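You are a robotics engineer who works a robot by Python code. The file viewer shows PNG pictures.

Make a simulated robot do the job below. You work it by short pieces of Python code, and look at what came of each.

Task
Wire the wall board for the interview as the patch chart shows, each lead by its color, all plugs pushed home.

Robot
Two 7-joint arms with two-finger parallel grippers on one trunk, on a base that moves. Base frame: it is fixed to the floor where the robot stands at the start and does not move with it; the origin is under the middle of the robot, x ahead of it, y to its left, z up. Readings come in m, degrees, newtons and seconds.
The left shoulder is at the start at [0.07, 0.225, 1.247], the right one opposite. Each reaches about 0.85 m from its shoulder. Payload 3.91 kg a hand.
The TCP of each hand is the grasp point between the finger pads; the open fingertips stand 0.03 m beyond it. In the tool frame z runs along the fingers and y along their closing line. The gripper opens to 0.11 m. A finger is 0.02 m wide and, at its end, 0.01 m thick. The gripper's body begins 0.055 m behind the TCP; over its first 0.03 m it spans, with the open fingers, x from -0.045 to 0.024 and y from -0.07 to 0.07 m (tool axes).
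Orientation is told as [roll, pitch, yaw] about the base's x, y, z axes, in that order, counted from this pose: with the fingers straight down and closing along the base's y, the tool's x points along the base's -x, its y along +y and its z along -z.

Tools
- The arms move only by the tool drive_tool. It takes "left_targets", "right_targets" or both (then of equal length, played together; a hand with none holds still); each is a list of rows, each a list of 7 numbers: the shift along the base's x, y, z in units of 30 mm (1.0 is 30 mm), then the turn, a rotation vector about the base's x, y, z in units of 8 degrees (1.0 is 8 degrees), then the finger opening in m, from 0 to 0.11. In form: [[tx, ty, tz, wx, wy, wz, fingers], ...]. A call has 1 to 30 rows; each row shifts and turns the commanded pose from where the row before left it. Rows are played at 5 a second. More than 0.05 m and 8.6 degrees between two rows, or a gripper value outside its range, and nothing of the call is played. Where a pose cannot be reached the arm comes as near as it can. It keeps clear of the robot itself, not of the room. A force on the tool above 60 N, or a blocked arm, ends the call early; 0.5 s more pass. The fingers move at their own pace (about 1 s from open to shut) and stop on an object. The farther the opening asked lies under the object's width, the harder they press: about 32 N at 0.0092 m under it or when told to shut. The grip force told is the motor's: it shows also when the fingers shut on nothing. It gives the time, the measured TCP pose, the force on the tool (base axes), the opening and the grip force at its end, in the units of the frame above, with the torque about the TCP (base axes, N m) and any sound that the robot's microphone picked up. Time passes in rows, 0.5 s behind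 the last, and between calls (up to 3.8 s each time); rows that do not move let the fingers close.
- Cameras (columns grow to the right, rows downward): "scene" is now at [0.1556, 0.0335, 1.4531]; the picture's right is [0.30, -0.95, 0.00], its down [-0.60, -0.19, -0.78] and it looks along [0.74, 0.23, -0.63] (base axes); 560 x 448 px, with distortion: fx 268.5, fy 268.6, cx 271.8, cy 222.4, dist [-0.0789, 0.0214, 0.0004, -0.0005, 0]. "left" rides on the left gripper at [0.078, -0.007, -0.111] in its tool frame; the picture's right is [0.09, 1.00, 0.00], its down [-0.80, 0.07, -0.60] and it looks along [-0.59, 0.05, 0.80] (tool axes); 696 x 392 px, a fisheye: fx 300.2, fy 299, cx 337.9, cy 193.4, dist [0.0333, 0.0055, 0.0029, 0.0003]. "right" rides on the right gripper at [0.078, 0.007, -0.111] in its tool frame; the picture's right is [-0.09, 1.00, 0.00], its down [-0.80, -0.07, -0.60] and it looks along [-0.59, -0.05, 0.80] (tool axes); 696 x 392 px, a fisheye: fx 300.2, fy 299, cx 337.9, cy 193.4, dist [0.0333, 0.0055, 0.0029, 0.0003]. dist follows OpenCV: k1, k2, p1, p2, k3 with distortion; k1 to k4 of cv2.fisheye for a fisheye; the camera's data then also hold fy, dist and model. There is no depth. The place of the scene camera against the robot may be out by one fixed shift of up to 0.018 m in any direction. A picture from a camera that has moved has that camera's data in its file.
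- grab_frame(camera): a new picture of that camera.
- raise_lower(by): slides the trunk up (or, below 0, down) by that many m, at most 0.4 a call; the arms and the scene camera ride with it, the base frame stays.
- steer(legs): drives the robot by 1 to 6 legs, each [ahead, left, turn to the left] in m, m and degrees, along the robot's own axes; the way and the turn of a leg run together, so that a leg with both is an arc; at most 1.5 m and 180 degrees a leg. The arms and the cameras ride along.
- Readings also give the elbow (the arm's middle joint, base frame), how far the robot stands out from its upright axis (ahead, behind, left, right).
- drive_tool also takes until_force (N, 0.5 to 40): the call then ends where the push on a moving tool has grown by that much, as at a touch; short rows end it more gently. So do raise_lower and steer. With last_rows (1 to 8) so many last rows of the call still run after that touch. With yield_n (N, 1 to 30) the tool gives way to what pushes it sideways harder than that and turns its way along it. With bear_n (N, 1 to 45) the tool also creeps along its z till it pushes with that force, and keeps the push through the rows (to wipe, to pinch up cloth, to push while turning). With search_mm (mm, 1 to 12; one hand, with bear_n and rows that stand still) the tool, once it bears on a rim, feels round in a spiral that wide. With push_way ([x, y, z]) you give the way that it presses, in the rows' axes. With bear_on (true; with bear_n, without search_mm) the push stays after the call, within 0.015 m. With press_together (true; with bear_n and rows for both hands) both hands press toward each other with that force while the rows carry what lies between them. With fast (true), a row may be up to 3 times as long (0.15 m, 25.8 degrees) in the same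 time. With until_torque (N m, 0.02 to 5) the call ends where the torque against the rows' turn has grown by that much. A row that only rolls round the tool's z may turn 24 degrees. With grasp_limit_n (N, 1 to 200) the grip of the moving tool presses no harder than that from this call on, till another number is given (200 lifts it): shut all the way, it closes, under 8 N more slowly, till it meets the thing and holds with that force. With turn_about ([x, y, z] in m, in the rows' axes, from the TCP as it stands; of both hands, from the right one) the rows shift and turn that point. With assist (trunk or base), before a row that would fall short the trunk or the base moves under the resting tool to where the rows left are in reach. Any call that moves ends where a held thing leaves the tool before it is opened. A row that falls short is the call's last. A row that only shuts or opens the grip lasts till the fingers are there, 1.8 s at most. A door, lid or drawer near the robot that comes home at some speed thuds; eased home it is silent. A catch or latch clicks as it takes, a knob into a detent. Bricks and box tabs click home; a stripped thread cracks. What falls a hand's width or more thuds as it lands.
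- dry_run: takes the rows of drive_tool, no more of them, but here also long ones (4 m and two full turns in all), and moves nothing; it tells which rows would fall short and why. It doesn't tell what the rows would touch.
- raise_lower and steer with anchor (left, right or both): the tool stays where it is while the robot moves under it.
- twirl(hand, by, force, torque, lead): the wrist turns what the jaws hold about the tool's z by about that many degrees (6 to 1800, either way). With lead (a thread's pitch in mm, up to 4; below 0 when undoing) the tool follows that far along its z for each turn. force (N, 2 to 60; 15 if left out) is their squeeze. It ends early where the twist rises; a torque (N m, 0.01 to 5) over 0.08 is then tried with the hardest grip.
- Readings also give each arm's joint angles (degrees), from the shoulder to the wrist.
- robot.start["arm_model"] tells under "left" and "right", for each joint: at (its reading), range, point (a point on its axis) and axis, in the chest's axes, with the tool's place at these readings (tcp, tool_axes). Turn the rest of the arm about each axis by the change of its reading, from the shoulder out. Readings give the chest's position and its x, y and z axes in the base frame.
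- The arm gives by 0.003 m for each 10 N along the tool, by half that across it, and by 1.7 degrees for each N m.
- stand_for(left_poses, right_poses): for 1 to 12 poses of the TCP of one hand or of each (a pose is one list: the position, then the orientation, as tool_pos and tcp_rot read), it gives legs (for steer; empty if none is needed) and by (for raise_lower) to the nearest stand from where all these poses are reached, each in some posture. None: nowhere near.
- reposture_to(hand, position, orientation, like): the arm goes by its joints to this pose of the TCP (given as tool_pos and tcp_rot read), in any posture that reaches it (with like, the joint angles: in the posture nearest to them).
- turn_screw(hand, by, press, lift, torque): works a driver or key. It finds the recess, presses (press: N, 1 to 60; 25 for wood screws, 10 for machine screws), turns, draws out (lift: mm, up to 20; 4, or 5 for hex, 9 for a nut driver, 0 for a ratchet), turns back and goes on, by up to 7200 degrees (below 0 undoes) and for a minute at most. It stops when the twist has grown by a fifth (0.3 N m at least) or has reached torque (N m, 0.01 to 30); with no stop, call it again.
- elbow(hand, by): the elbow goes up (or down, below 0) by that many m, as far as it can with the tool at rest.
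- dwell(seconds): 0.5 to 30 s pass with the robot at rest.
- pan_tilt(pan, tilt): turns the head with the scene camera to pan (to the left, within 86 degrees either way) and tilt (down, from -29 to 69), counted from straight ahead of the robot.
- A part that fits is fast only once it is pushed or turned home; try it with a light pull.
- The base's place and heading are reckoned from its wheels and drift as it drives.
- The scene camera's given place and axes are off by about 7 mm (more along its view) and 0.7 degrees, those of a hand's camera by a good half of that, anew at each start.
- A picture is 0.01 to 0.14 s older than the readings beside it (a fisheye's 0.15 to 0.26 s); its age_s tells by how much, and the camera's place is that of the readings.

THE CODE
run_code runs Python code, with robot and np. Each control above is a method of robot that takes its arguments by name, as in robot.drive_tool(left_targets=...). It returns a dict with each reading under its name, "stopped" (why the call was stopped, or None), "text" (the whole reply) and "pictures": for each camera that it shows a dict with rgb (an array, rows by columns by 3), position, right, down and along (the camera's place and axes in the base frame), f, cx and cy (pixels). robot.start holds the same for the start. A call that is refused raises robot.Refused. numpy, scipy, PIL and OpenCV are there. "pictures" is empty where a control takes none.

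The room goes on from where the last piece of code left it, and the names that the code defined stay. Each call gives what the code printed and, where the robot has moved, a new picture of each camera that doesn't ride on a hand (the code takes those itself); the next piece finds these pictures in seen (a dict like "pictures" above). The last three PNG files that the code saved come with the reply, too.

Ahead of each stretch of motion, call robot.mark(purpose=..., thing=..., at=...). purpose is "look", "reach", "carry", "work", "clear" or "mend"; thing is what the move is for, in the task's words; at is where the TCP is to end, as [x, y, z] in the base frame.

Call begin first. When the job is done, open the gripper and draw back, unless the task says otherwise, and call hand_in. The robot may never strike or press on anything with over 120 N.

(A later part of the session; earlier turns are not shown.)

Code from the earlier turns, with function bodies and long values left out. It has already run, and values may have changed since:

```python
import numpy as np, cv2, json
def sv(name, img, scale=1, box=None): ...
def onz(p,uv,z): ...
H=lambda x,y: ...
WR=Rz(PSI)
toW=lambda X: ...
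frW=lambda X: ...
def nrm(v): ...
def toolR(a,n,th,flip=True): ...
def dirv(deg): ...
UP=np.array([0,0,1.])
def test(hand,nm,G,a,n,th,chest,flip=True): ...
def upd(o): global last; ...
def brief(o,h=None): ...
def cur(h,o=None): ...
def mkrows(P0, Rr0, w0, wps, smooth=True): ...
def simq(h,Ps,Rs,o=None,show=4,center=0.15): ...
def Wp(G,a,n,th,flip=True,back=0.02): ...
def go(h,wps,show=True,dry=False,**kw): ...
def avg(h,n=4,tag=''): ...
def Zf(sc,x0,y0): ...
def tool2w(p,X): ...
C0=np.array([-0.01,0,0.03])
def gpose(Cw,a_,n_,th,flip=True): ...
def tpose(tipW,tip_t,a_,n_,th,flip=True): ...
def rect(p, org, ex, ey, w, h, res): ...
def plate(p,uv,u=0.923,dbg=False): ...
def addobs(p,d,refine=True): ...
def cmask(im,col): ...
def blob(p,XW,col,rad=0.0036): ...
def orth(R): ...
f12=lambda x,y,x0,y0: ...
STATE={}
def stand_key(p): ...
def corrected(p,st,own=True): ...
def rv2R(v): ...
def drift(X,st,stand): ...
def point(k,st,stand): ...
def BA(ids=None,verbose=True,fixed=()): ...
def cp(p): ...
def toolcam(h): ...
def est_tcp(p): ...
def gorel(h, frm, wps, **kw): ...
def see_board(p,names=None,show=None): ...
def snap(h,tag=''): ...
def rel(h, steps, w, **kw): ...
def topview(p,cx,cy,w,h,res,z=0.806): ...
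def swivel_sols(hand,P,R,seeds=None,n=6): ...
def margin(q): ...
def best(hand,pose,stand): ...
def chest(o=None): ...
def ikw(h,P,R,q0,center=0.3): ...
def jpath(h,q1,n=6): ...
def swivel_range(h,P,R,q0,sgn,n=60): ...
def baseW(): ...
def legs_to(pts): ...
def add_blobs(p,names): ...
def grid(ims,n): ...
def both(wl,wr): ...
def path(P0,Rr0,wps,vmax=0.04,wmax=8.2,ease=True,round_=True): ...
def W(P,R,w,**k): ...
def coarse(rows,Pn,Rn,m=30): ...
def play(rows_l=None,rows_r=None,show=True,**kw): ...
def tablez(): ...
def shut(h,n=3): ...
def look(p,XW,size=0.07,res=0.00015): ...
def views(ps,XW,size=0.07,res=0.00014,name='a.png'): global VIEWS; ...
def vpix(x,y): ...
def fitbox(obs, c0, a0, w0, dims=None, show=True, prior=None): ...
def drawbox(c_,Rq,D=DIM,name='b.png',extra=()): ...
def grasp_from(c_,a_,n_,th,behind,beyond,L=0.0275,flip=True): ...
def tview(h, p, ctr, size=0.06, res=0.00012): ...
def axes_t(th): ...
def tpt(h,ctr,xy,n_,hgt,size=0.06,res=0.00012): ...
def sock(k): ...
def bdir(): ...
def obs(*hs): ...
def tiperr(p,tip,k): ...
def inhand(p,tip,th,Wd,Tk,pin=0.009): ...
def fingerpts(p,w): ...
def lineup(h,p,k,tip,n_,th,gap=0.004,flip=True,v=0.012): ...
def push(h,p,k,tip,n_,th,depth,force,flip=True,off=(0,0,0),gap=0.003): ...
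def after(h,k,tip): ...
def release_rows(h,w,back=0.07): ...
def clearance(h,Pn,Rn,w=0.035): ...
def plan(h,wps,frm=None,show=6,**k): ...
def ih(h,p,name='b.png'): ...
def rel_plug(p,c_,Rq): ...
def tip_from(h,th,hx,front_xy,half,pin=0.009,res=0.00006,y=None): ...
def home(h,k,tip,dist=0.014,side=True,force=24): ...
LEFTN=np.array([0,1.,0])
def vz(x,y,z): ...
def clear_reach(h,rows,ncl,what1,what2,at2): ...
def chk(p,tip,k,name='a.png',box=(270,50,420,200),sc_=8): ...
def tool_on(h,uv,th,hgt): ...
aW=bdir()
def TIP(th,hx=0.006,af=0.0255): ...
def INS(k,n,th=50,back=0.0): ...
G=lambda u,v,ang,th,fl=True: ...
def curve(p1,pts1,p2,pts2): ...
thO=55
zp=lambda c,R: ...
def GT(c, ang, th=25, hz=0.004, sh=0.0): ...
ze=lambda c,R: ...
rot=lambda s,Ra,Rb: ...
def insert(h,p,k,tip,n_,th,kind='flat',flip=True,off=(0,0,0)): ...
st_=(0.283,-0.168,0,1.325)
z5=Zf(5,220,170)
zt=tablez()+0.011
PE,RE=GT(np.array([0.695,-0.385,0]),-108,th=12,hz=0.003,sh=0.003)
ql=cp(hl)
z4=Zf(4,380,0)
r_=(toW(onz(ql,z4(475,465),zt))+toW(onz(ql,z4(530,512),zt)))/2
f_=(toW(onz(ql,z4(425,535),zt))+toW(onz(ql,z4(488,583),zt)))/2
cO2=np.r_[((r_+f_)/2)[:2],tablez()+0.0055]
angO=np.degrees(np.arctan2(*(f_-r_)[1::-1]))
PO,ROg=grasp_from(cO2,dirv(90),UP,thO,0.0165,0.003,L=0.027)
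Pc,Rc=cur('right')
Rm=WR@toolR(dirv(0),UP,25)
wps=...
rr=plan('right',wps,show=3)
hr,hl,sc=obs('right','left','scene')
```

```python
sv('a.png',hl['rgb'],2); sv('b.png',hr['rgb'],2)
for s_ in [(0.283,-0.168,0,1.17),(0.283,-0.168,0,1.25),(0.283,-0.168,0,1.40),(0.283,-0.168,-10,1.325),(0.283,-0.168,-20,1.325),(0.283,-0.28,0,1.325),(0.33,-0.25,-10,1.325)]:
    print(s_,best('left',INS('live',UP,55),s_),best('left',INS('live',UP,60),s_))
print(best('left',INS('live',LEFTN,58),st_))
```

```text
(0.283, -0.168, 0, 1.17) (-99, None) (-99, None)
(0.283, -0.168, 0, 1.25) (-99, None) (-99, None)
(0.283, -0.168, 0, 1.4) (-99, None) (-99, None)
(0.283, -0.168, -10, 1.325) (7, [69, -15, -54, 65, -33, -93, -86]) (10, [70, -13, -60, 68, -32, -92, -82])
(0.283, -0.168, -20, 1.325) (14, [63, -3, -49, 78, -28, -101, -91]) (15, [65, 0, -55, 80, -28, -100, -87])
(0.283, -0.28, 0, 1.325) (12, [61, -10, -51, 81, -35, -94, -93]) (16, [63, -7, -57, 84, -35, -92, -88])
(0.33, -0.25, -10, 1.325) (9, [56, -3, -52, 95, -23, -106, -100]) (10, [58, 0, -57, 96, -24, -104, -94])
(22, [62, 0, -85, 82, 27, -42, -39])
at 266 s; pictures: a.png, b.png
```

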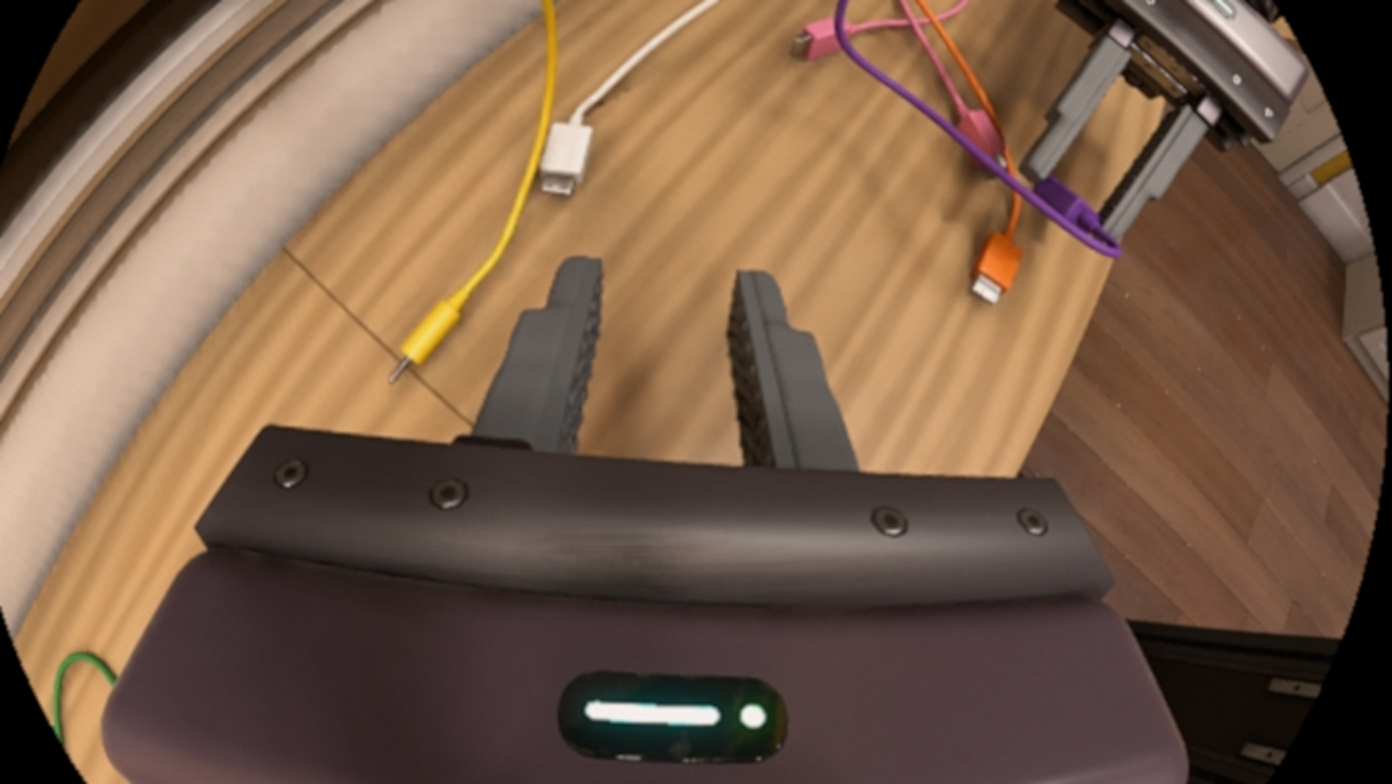

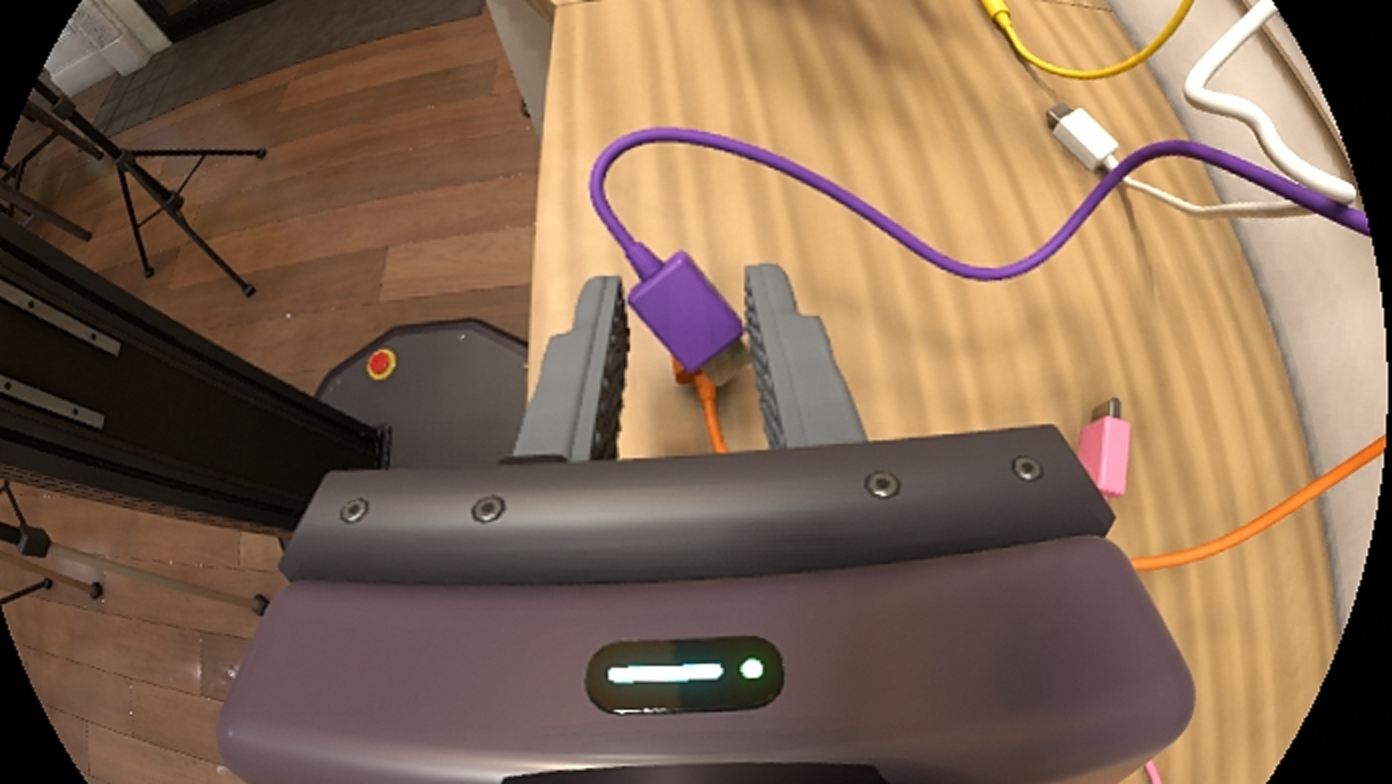

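```python
P_,R_=est_tcp(hr); c0=toW(P_+R_@[0,0,0.027]); views([cp(hr),cp(hl),cp(sc)],c0,0.07,0.00012)
```

```text
at 266 s; pictures: a.png
```

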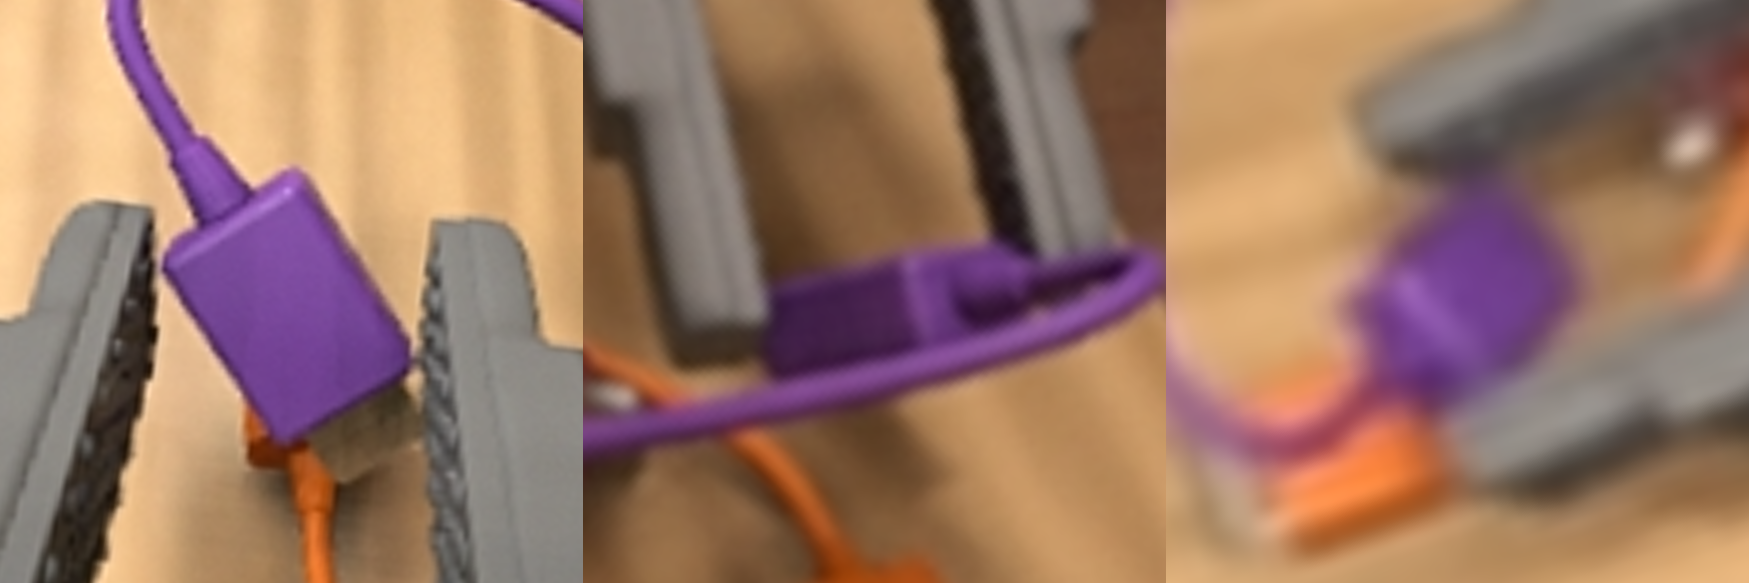

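```python
Pc,Rc=cur('right'); Rs=WR@toolR(dirv(72),UP,15); Ps=frW([0.695,-0.385,0.8085])-Rs@[0,0,0.027]
robot.mark(purpose='mend',thing='purple plug that stuck between the fingers: set it down',at=list(map(float,Ps)))
Pw=frW([0.66,-0.54,0.95]); Rw=WR@toolR(dirv(80),UP,38)
rr=plan('right',[W(Ps+frW([-0.005,0.02,0.03]),Rs,0.03),W(Ps,Rs,0.03,v=0.015),W(Ps,Rs,0.05,n=3)],show=0)
o=play(rows_r=rr)
hr,hl,sc=obs('right','left','scene'); sv('a.png',hr['rgb'],2); sv('b.png',sc['rgb'],5,(220,170,480,400))
```

```text
11 rows; every row is in reach
clear: body-board 0.155 (row 6), fingers-board 0.223, body-table 0.070, fingers-table 0.003
t=268.7 stopped=None
 right W=[ 0.6933 -0.3911  0.8345] rpy=[-0.1, 14.6, -94.8] F=[-1.  -0.4 -0.4] M=[-0.01  0.05  0.01] w=0.0497 g=0.1 q=[80, 54, -125, 101, -35, -6, -120]
 right joints allow a turn about the tool's z of: [310.0, -60.0]
[[], [], ['guest', 'audio', 'dplay', 'hostmic', 'guestmic', 'speaker', 'widecam', 'closecam', 'live', 'mplay']]
at 269 s; pictures: scene, a.png, b.png
```

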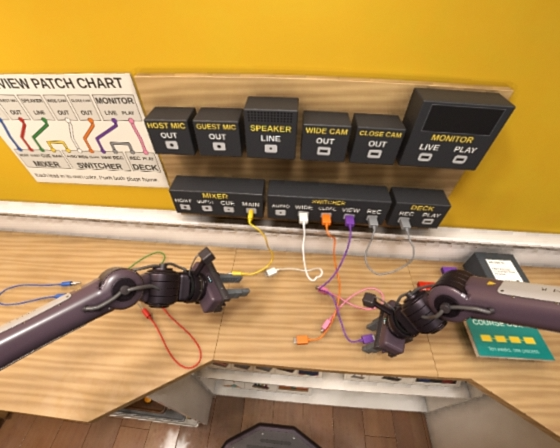

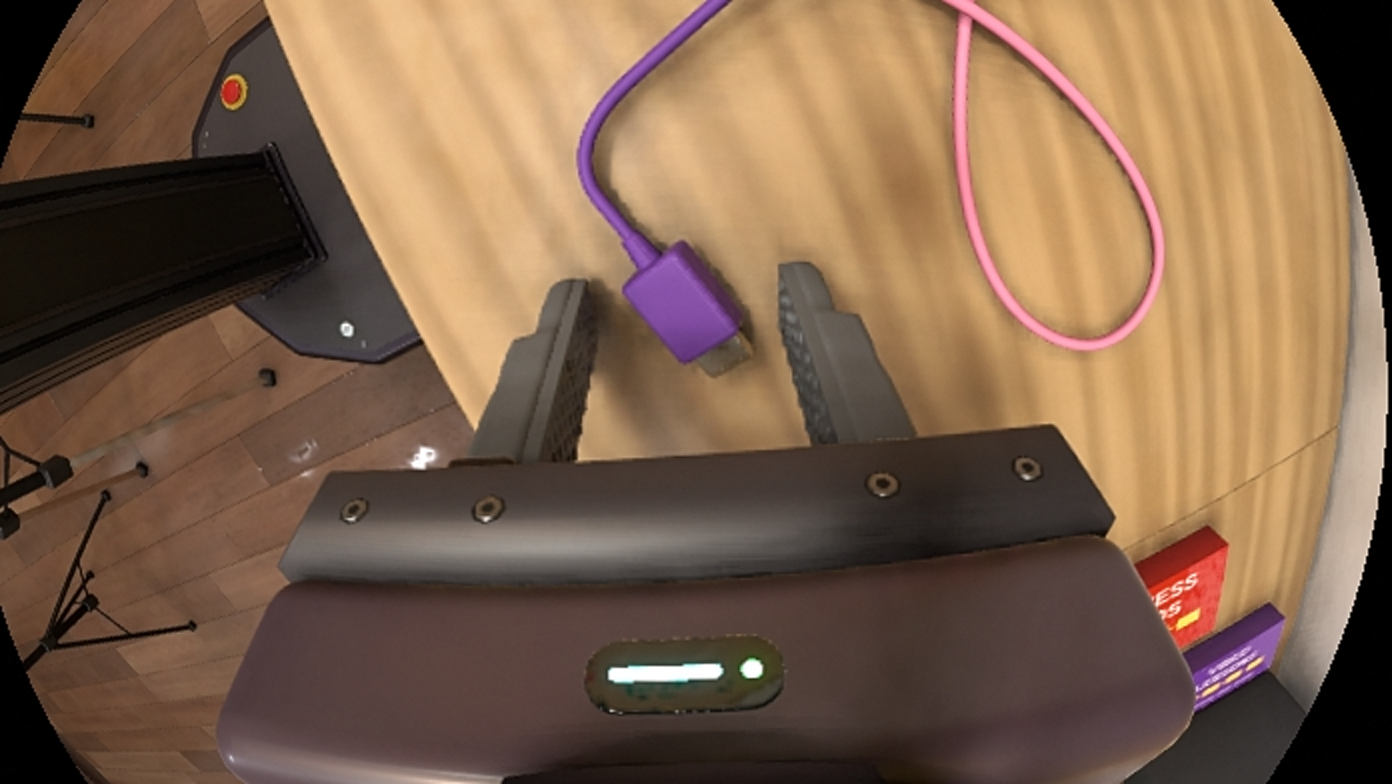

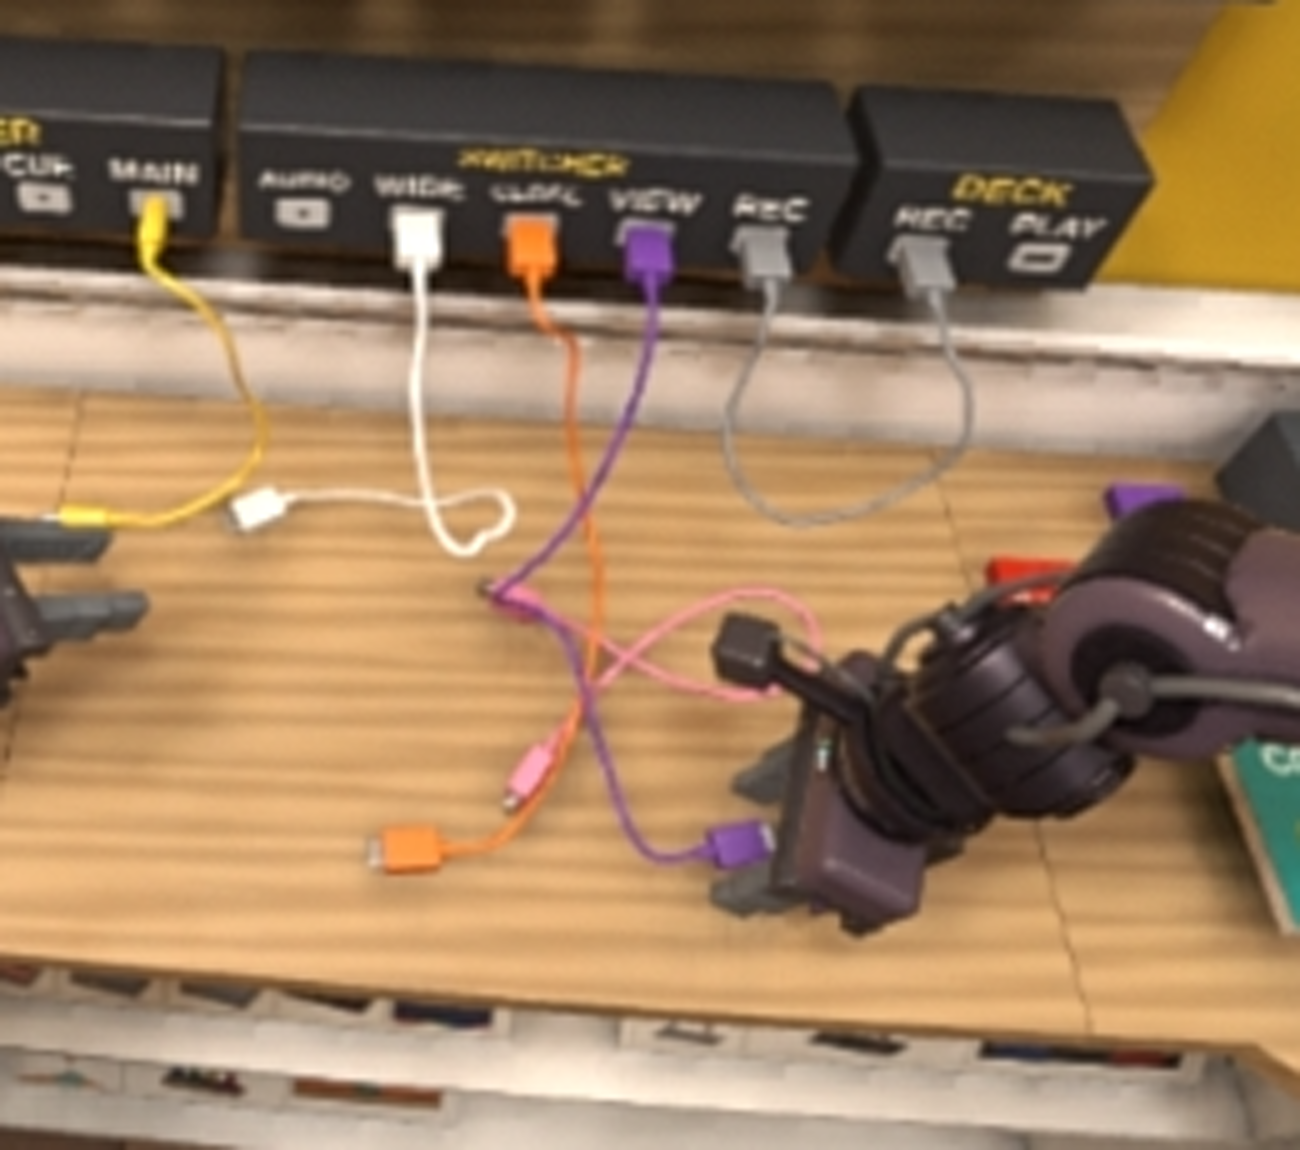

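```python
qr=cp(hr); hz=lambda q,x,y,z: toW(onz(q,H(x,y),z))
r_=(hz(qr,622,289,zt)+hz(qr,680,241,zt))/2; f_=(hz(qr,683,365,zt)+hz(qr,741,323,zt))/2
cP2=np.r_[((r_+f_)/2)[:2],tablez()+0.0055]; angP=np.degrees(np.arctan2(*(f_-r_)[1::-1])); print(cP2,angP,np.linalg.norm(f_-r_))
thP=56; PG,RG=grasp_from(cP2,dirv(angP),UP,thP,0.0165,0.003,L=0.027)
Pc,Rc=cur('right')
rr=plan('right',[W(Pc-0.04*Rc[:,2],Rc,0.05,v=0.025),W(Pw,Rw,0.032)],show=0)
rl=plan('left',[W(frW([0.67,-0.17,0.93]),rot(0.6,cur('left')[1],RG),0.03),W(PG+frW([-0.005,0.012,0.04]),RG,0.03,v=0.03)],frm=est_tcp(hl),show=3)
print('wing',[np.round(toW(PG+RG@[x,-0.07,z]),3) for x in(-.024,.024) for z in(-.055,-.1)])
curve(cp(hl),[H(843,5),H(850,40)],cp(sc),[z5(650,330),z5(610,470),z5(560,550),z5(497,595),z5(560,625),z5(590,700),z5(640,840)]);sv('a.png',hl['rgb'],2)
```

```text
[ 0.6948 -0.3842  0.806 ] -76.05866984668977 0.026984804484792815
6 rows; every row is in reach
clear: body-board 0.153 (row 1), fingers-board 0.210, body-table 0.076, fingers-table 0.003
11 rows; every row is in reach
clear: body-board 0.108 (row 0), fingers-board 0.132, body-table 0.061, fingers-table 0.043
0 [  21   57  -51  105  -28   -6 -133] 0.0 elb [0.43 0.3  1.17]
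3 [  25   53  -64  113  -23  -12 -135] 0.0 elb [0.44 0.28 1.15]
6 [  31   42  -75  108  -20  -15 -138] 0.0 elb [0.48 0.24 1.13]
9 [  39   27  -85   94  -15  -13 -136] 0.0 elb [0.53 0.17 1.11]
11 [  43   16  -92   83  -12  -10 -134] 0.0 elb [0.55 0.12 1.11]
wing [array([ 0.743, -0.288,  0.839]), array([ 0.734, -0.252,  0.864]), array([ 0.75 , -0.314,  0.879]), array([ 0.741, -0.278,  0.904])]
[421.   2.] [ 0.819 -0.266  0.842] 0.0
[425.  20.] [ 0.817 -0.303  0.793] 0.1
at 269 s; pictures: scene, a.png
```

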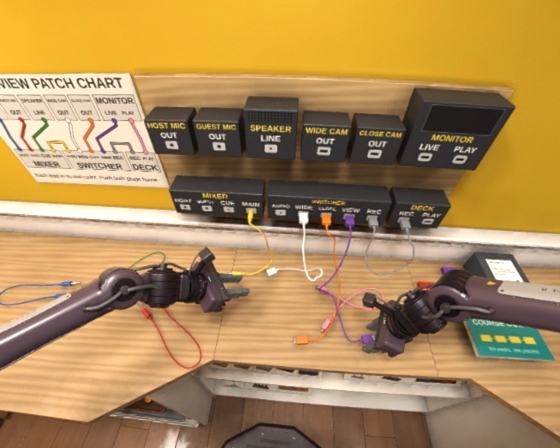

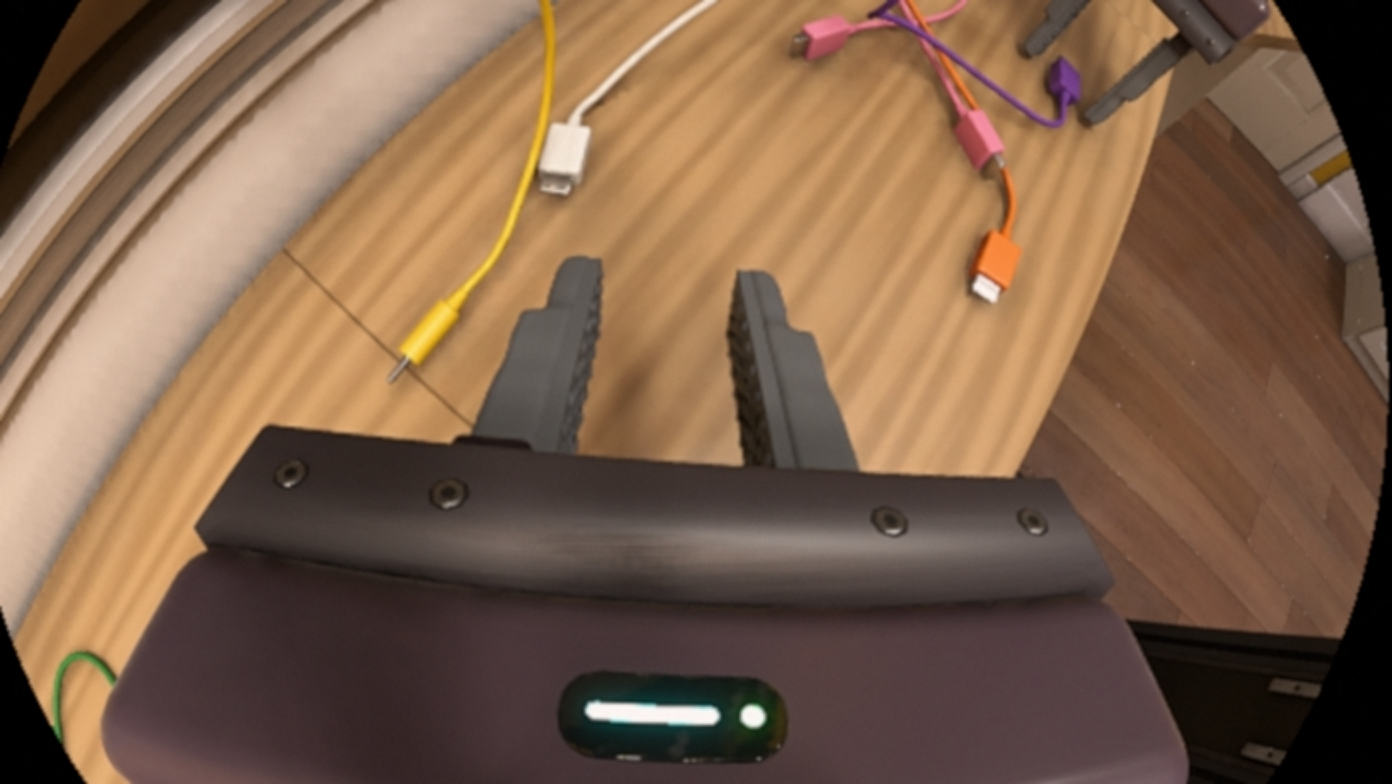

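```python
robot.mark(purpose='reach',thing='purple lead, second plug',at=list(map(float,PG)))
o=play(rows_l=[[0,0,0,0,0,0,0.032]]+rl,rows_r=rr)
hl,hr,sc=obs('left','right','scene'); views([cp(hl),cp(hr)],cP2,0.07,0.0001)
```

```text
t=271.7 stopped=None
 left W=[ 0.6847 -0.3525  0.8691] rpy=[0.7, 55.9, 117.7] F=[0.4 0.7 0. ] M=[ 0.01 -0.   -0.02] w=0.0305 g=0.0 q=[25, 14, -67, 82, -26, -16, -153]
 right W=[ 0.6605 -0.5416  0.9493] rpy=[-0.1, 38.2, -86.7] F=[ 0.4 -0.1  0.8] M=[0.02 0.04 0.01] w=0.0318 g=0.1 q=[89, 90, -118, 100, -47, 31, -158]
 left joints allow a turn about the tool's z of: [80.0, -120.0] | right joints allow a turn about the tool's z of: [330.0, -10.0]
[[], [], ['audio', 'dplay', 'hostmic', 'guestmic', 'speaker', 'widecam', 'closecam', 'live', 'mplay']]
at 272 s; pictures: scene, a.png
```

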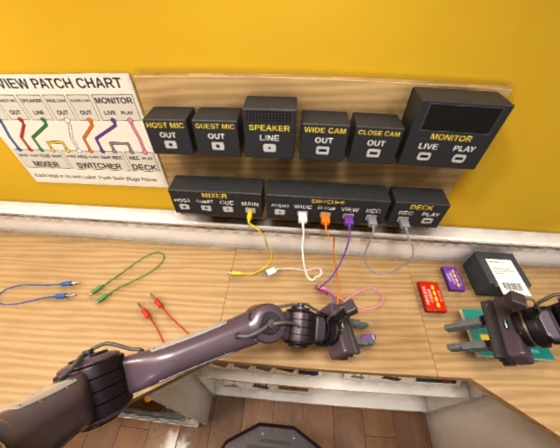

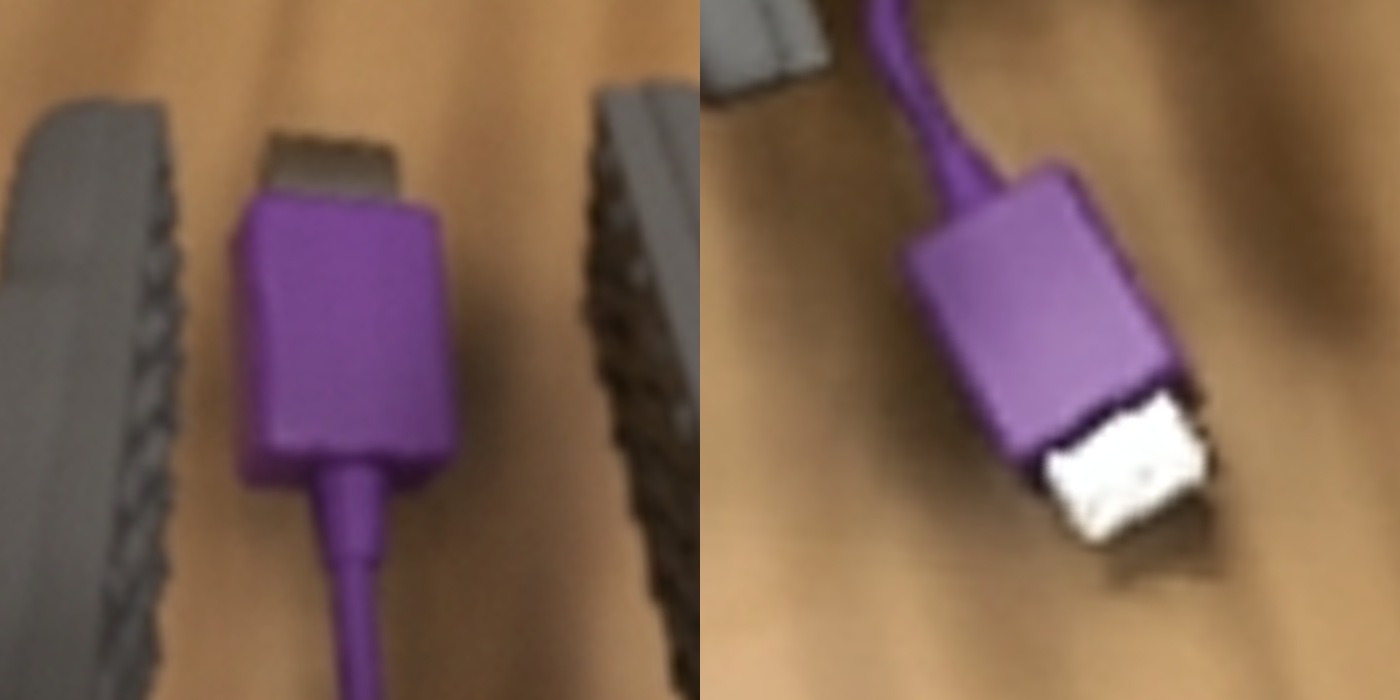

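```python
cP2,RP=fitbox([((1,1,1),(251,193)),((1,-1,1),(440,207)),((-1,1,1),(268,455)),((-1,-1,1),(458,455)),((-1,1,-1),(240,485)),((1,1,-1),(228,238)),
 ((-1,-1,1),(902,255)),((-1,1,1),(1060,165)),((1,-1,1),(1010,462)),((1,1,1),(1170,360))],cP2,dirv(angP),dirv(angP+90))
print(np.degrees(np.arctan2(RP[1,0],RP[0,0])),np.degrees(np.arcsin(RP[2,:2])))
```

```text
c [ 0.6954 -0.3836  0.808 ] a [ 0.2597 -0.9641  0.0554] w [0.9227 0.2647 0.2802] dims [0.027  0.0194 0.011 ] rms 0.5412597328899407
-74.92319572407466 [ 3.1783 16.2717]
at 272 s; pictures: b.png
```

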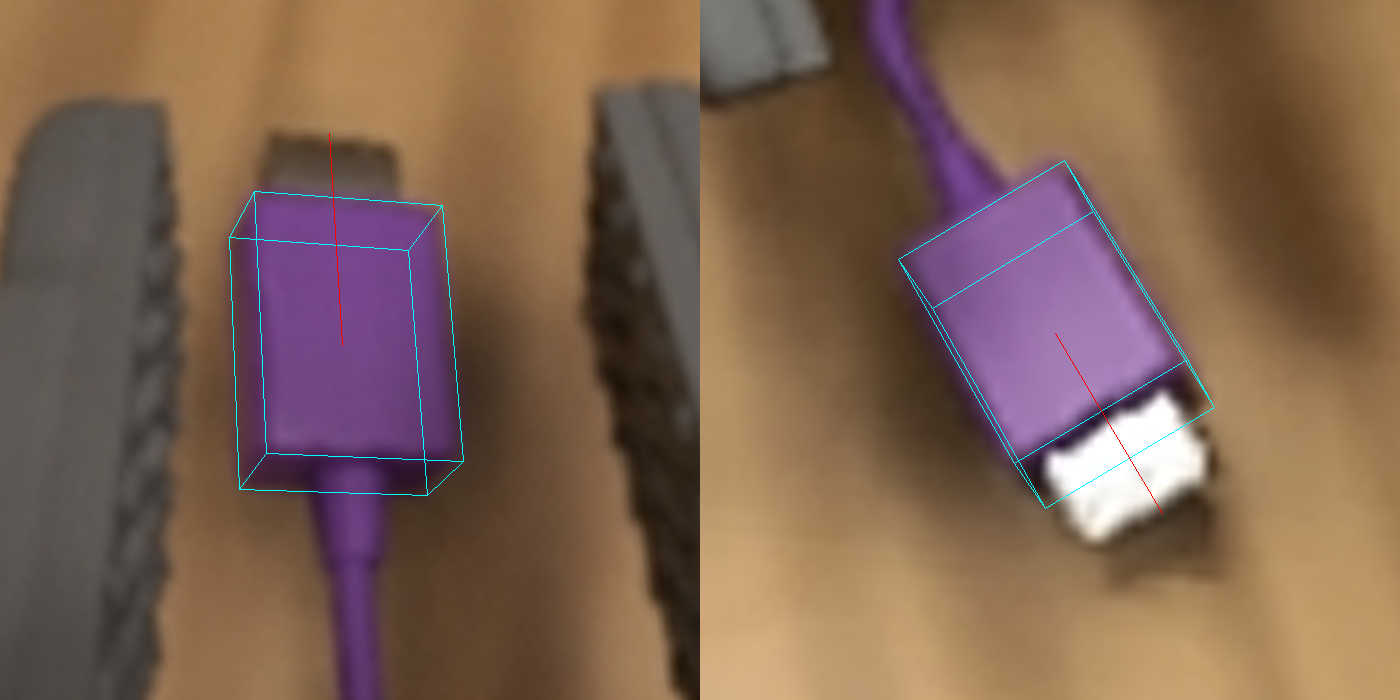

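```python
aP=nrm(RP[:,0]*[1,1,0.5]); nP=nrm(RP[:,2]+0.06*UP)
PG,RG=grasp_from(cP2,aP,nP,thP,0.0165,0.002,L=0.027)
rl=plan('left',[W(PG+frW(nP*0.014),RG,0.026,v=0.018),W(PG,RG,0.026,v=0.008)],frm=est_tcp(hl),show=0)
o=play(rows_l=rl+[[0,0,0,0,0,0,0.026]]+[[0,0,0,0,0,0,0.0]]*3)
hl,hr=obs('left','right'); views([cp(hl),cp(hr)],cP2,0.07,0.0001); ih('left',hl)
```

```text
4 rows; every row is in reach
clear: body-board 0.176 (row 0), fingers-board 0.219, body-table 0.015, fingers-table -0.001
t=274.4 stopped=None
 left W=[ 0.6826 -0.364   0.8292] rpy=[-27.4, 54.7, 96.3] F=[-0.5  0.2  1.2] M=[ 0.01 -0.01  0.03] w=0.0187 g=31.8 q=[30, 12, -85, 77, 0, -13, -162]
 left joints allow a turn about the tool's z of: [70.0, -150.0]
[[], []]
at 274 s; pictures: scene, a.png, b.png
```

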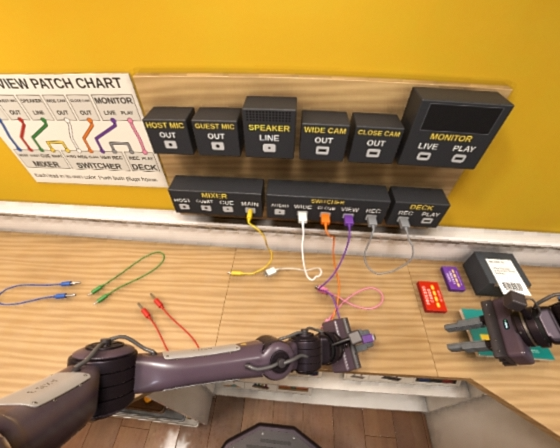

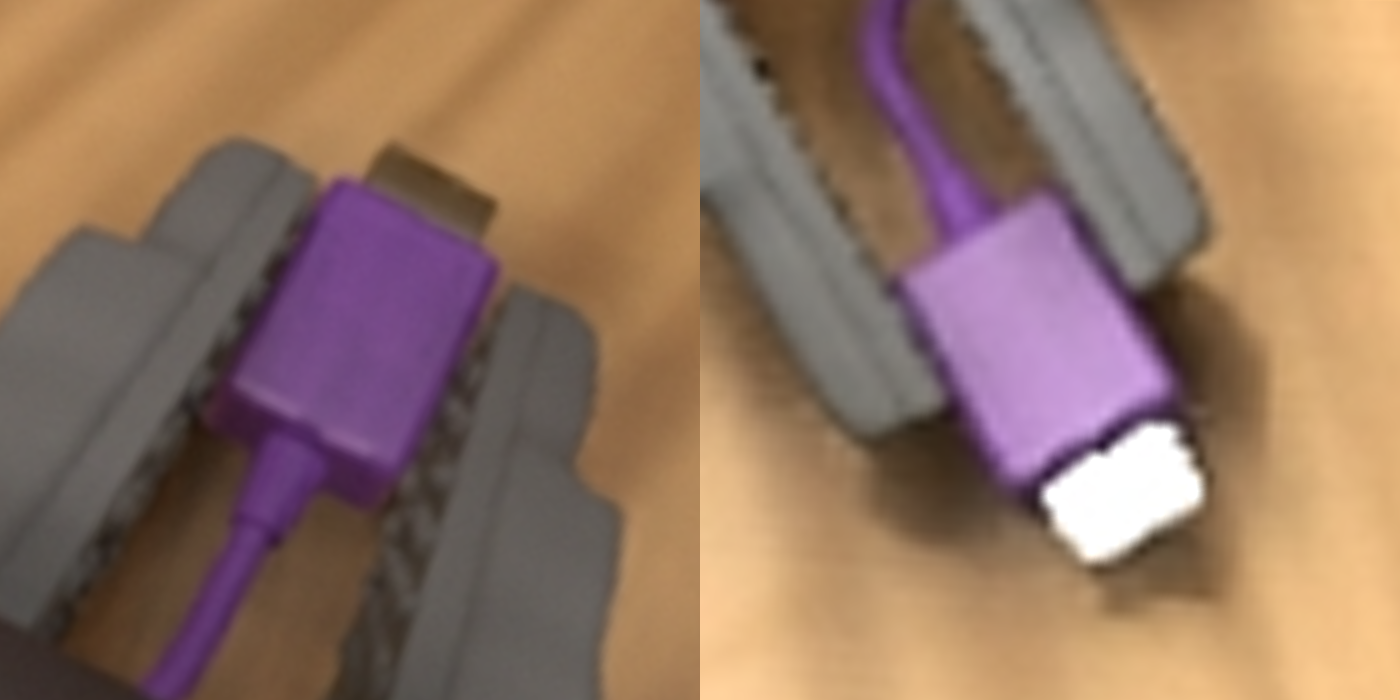

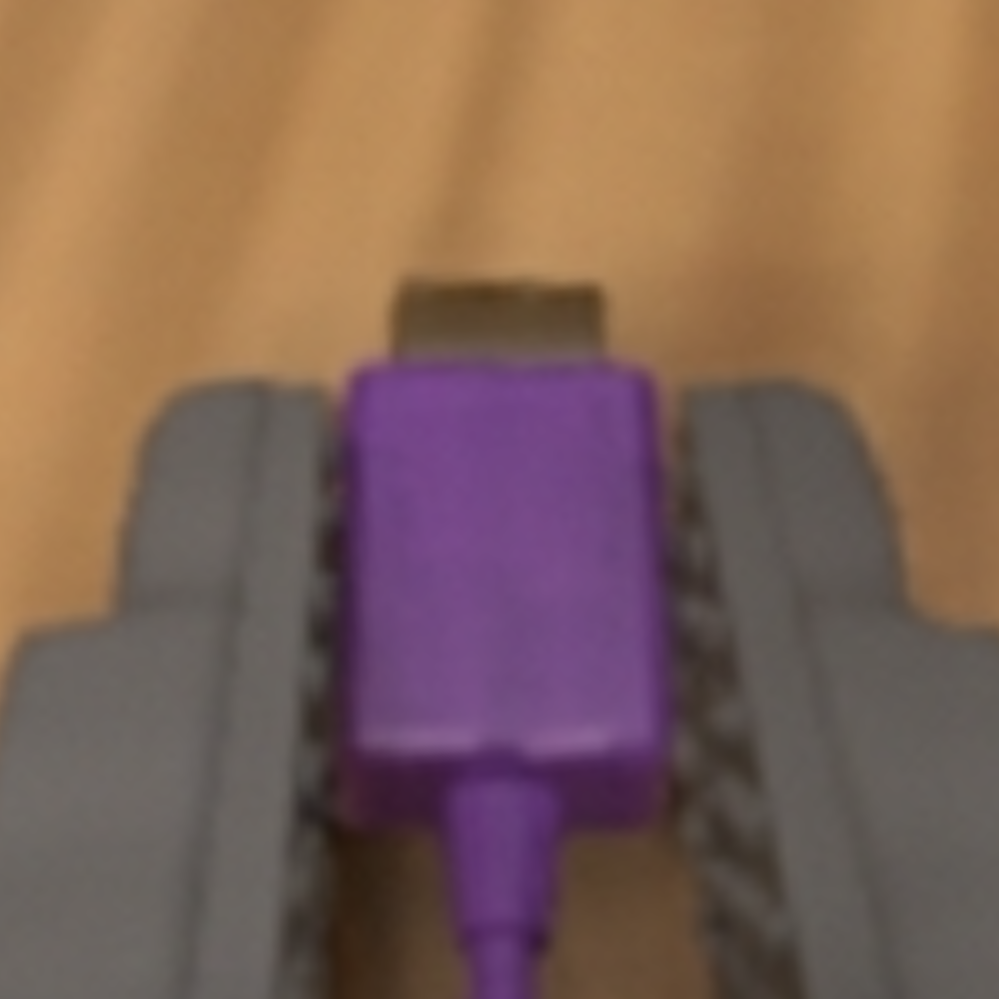

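```python
c_,Rq=fitbox([((1,1,1),(335,175)),((1,-1,1),(502,262)),((-1,1,1),(226,385)),((-1,-1,1),(392,475)),((-1,1,-1),(203,422)),((-1,-1,-1),(370,512)),
 ((-1,-1,1),(897,280)),((-1,1,1),(1050,187)),((1,-1,1),(1010,490)),((1,1,1),(1175,392))],cP2,RP[:,0],RP[:,1],show=False)
th_,hx=rel_plug(hl,c_,Rq); P_,R_=est_tcp(hl); print('w in tool',R_.T@frW(Rq[:,1]))
tq=R_.T@(frW(c_+Rq[:,0]*(0.0135+0.009))-P_); a_,n_=axes_t(thP); print(tq,(tq-C0)@a_,(tq-C0)@n_)
print(tip_from('left',thP,0.002,(503,365),0.0055))
```

```text
c [ 0.6957 -0.3846  0.8079] a [ 0.2674 -0.9636  0.0081] w [0.9241 0.2588 0.281 ] dims [0.027  0.0194 0.011 ] rms 0.8039490359576992
theta 57.33510260199579 a_y 0.0037398792682986274 centre a,n,y 0.00379864977902161 0.0021296020376869278 0.0002499931871708755
w in tool [ 0.0152 -0.9999 -0.0053]
[0.006  0.0003 0.051 ] 0.026340972330672452 0.001516273559132333
front a 0.017154560252857255 y 0.00042011898308915146
[0.0063 0.0004 0.0506]
at 274 s; pictures: none, as the robot has not moved
```

```python
thP=56.5; a_,n_=axes_t(thP); tipP=C0+0.0265*a_+0.0014*n_+[0,0.0002,0]
Pm,Rm=tpose(np.array([0.77,-0.30,1.12]),tipP,dirv(-35),UP,thP)
P3,R3=tpose(sock('live')-0.02*aW,tipP,aW,UP,thP)
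robot.mark(purpose='carry',thing='purple plug to MONITOR LIVE',at=list(map(float,P3)))
rl=plan('left',[W(P_+[0,0,0.04],rot(0.2,R_,Rm),0,v=0.025),W(Pm,Rm,0)],frm=(P_,R_),show=3)
o=play(rows_l=rl)
if not o['stopped']:
    o=upd(robot.steer(legs=legs_to([(0.283,-0.288,0)]))); brief(o); STAND=2; print(baseW())
hl,hr,sc=obs('left','right','scene'); print(STATE['s_2']); sv('a.png',hl['rgb'],2); sv('b.png',sc['rgb'],3)
```

```text
9 rows; every row is in reach
clear: body-board 0.160 (row 9), fingers-board 0.133, body-table 0.014, fingers-table -0.001
0 [  35   12  -93   76    3  -13 -155] 0.0 elb [0.52 0.1  1.08]
3 [  45   19  -99   96    8  -33 -137] 0.0 elb [0.56 0.13 1.12]
6 [  53   25  -90  114   -5  -51 -116] 0.0 elb [0.58 0.16 1.16]
9 [ 46  17 -56 120 -60 -67 -80] 0.0 elb [0.57 0.12 1.13]
t=276.7 stopped=None
 left W=[ 0.7313 -0.2737  1.144 ] rpy=[-0.2, 56.4, 157.9] F=[-0.1  0.1  0.2] M=[-0.01  0.   -0.01] w=0.0188 g=32.3 q=[22, 9, -46, 124, -26, -75, -133]
 left joints allow a turn about the tool's z of: [170.0, -150.0]
t=278.8 stopped=None
 left W=[ 0.7326 -0.3929  1.1433] rpy=[-0.2, 56.4, 158.2] F=[-0.6 -0.4 -0.3] M=[-0.01  0.02 -0.01] w=0.0188 g=31.8 q=[23, 10, -47, 124, -25, -75, -132]
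 right W=[ 0.6608 -0.6621  0.9504] rpy=[-0.1, 38.3, -86.8] F=[ 0.1  0.7 -0.1] M=[ 0.02 -0.03  0.  ] w=0.0318 g=0.0 q=[89, 90, -118, 100, -47, 31, -158]
(array([ 0.2844, -0.2894]), np.float64(0.0))
[['audio', 'dplay'], [], ['host', 'guest', 'cue', 'audio', 'dplay', 'hostmic', 'guestmic', 'speaker', 'widecam', 'closecam', 'live', 'mplay']]
[-0.0008  0.0031 -0.0004  0.0009 -0.0006  0.0059]
at 279 s; pictures: scene, a.png, b.png
```

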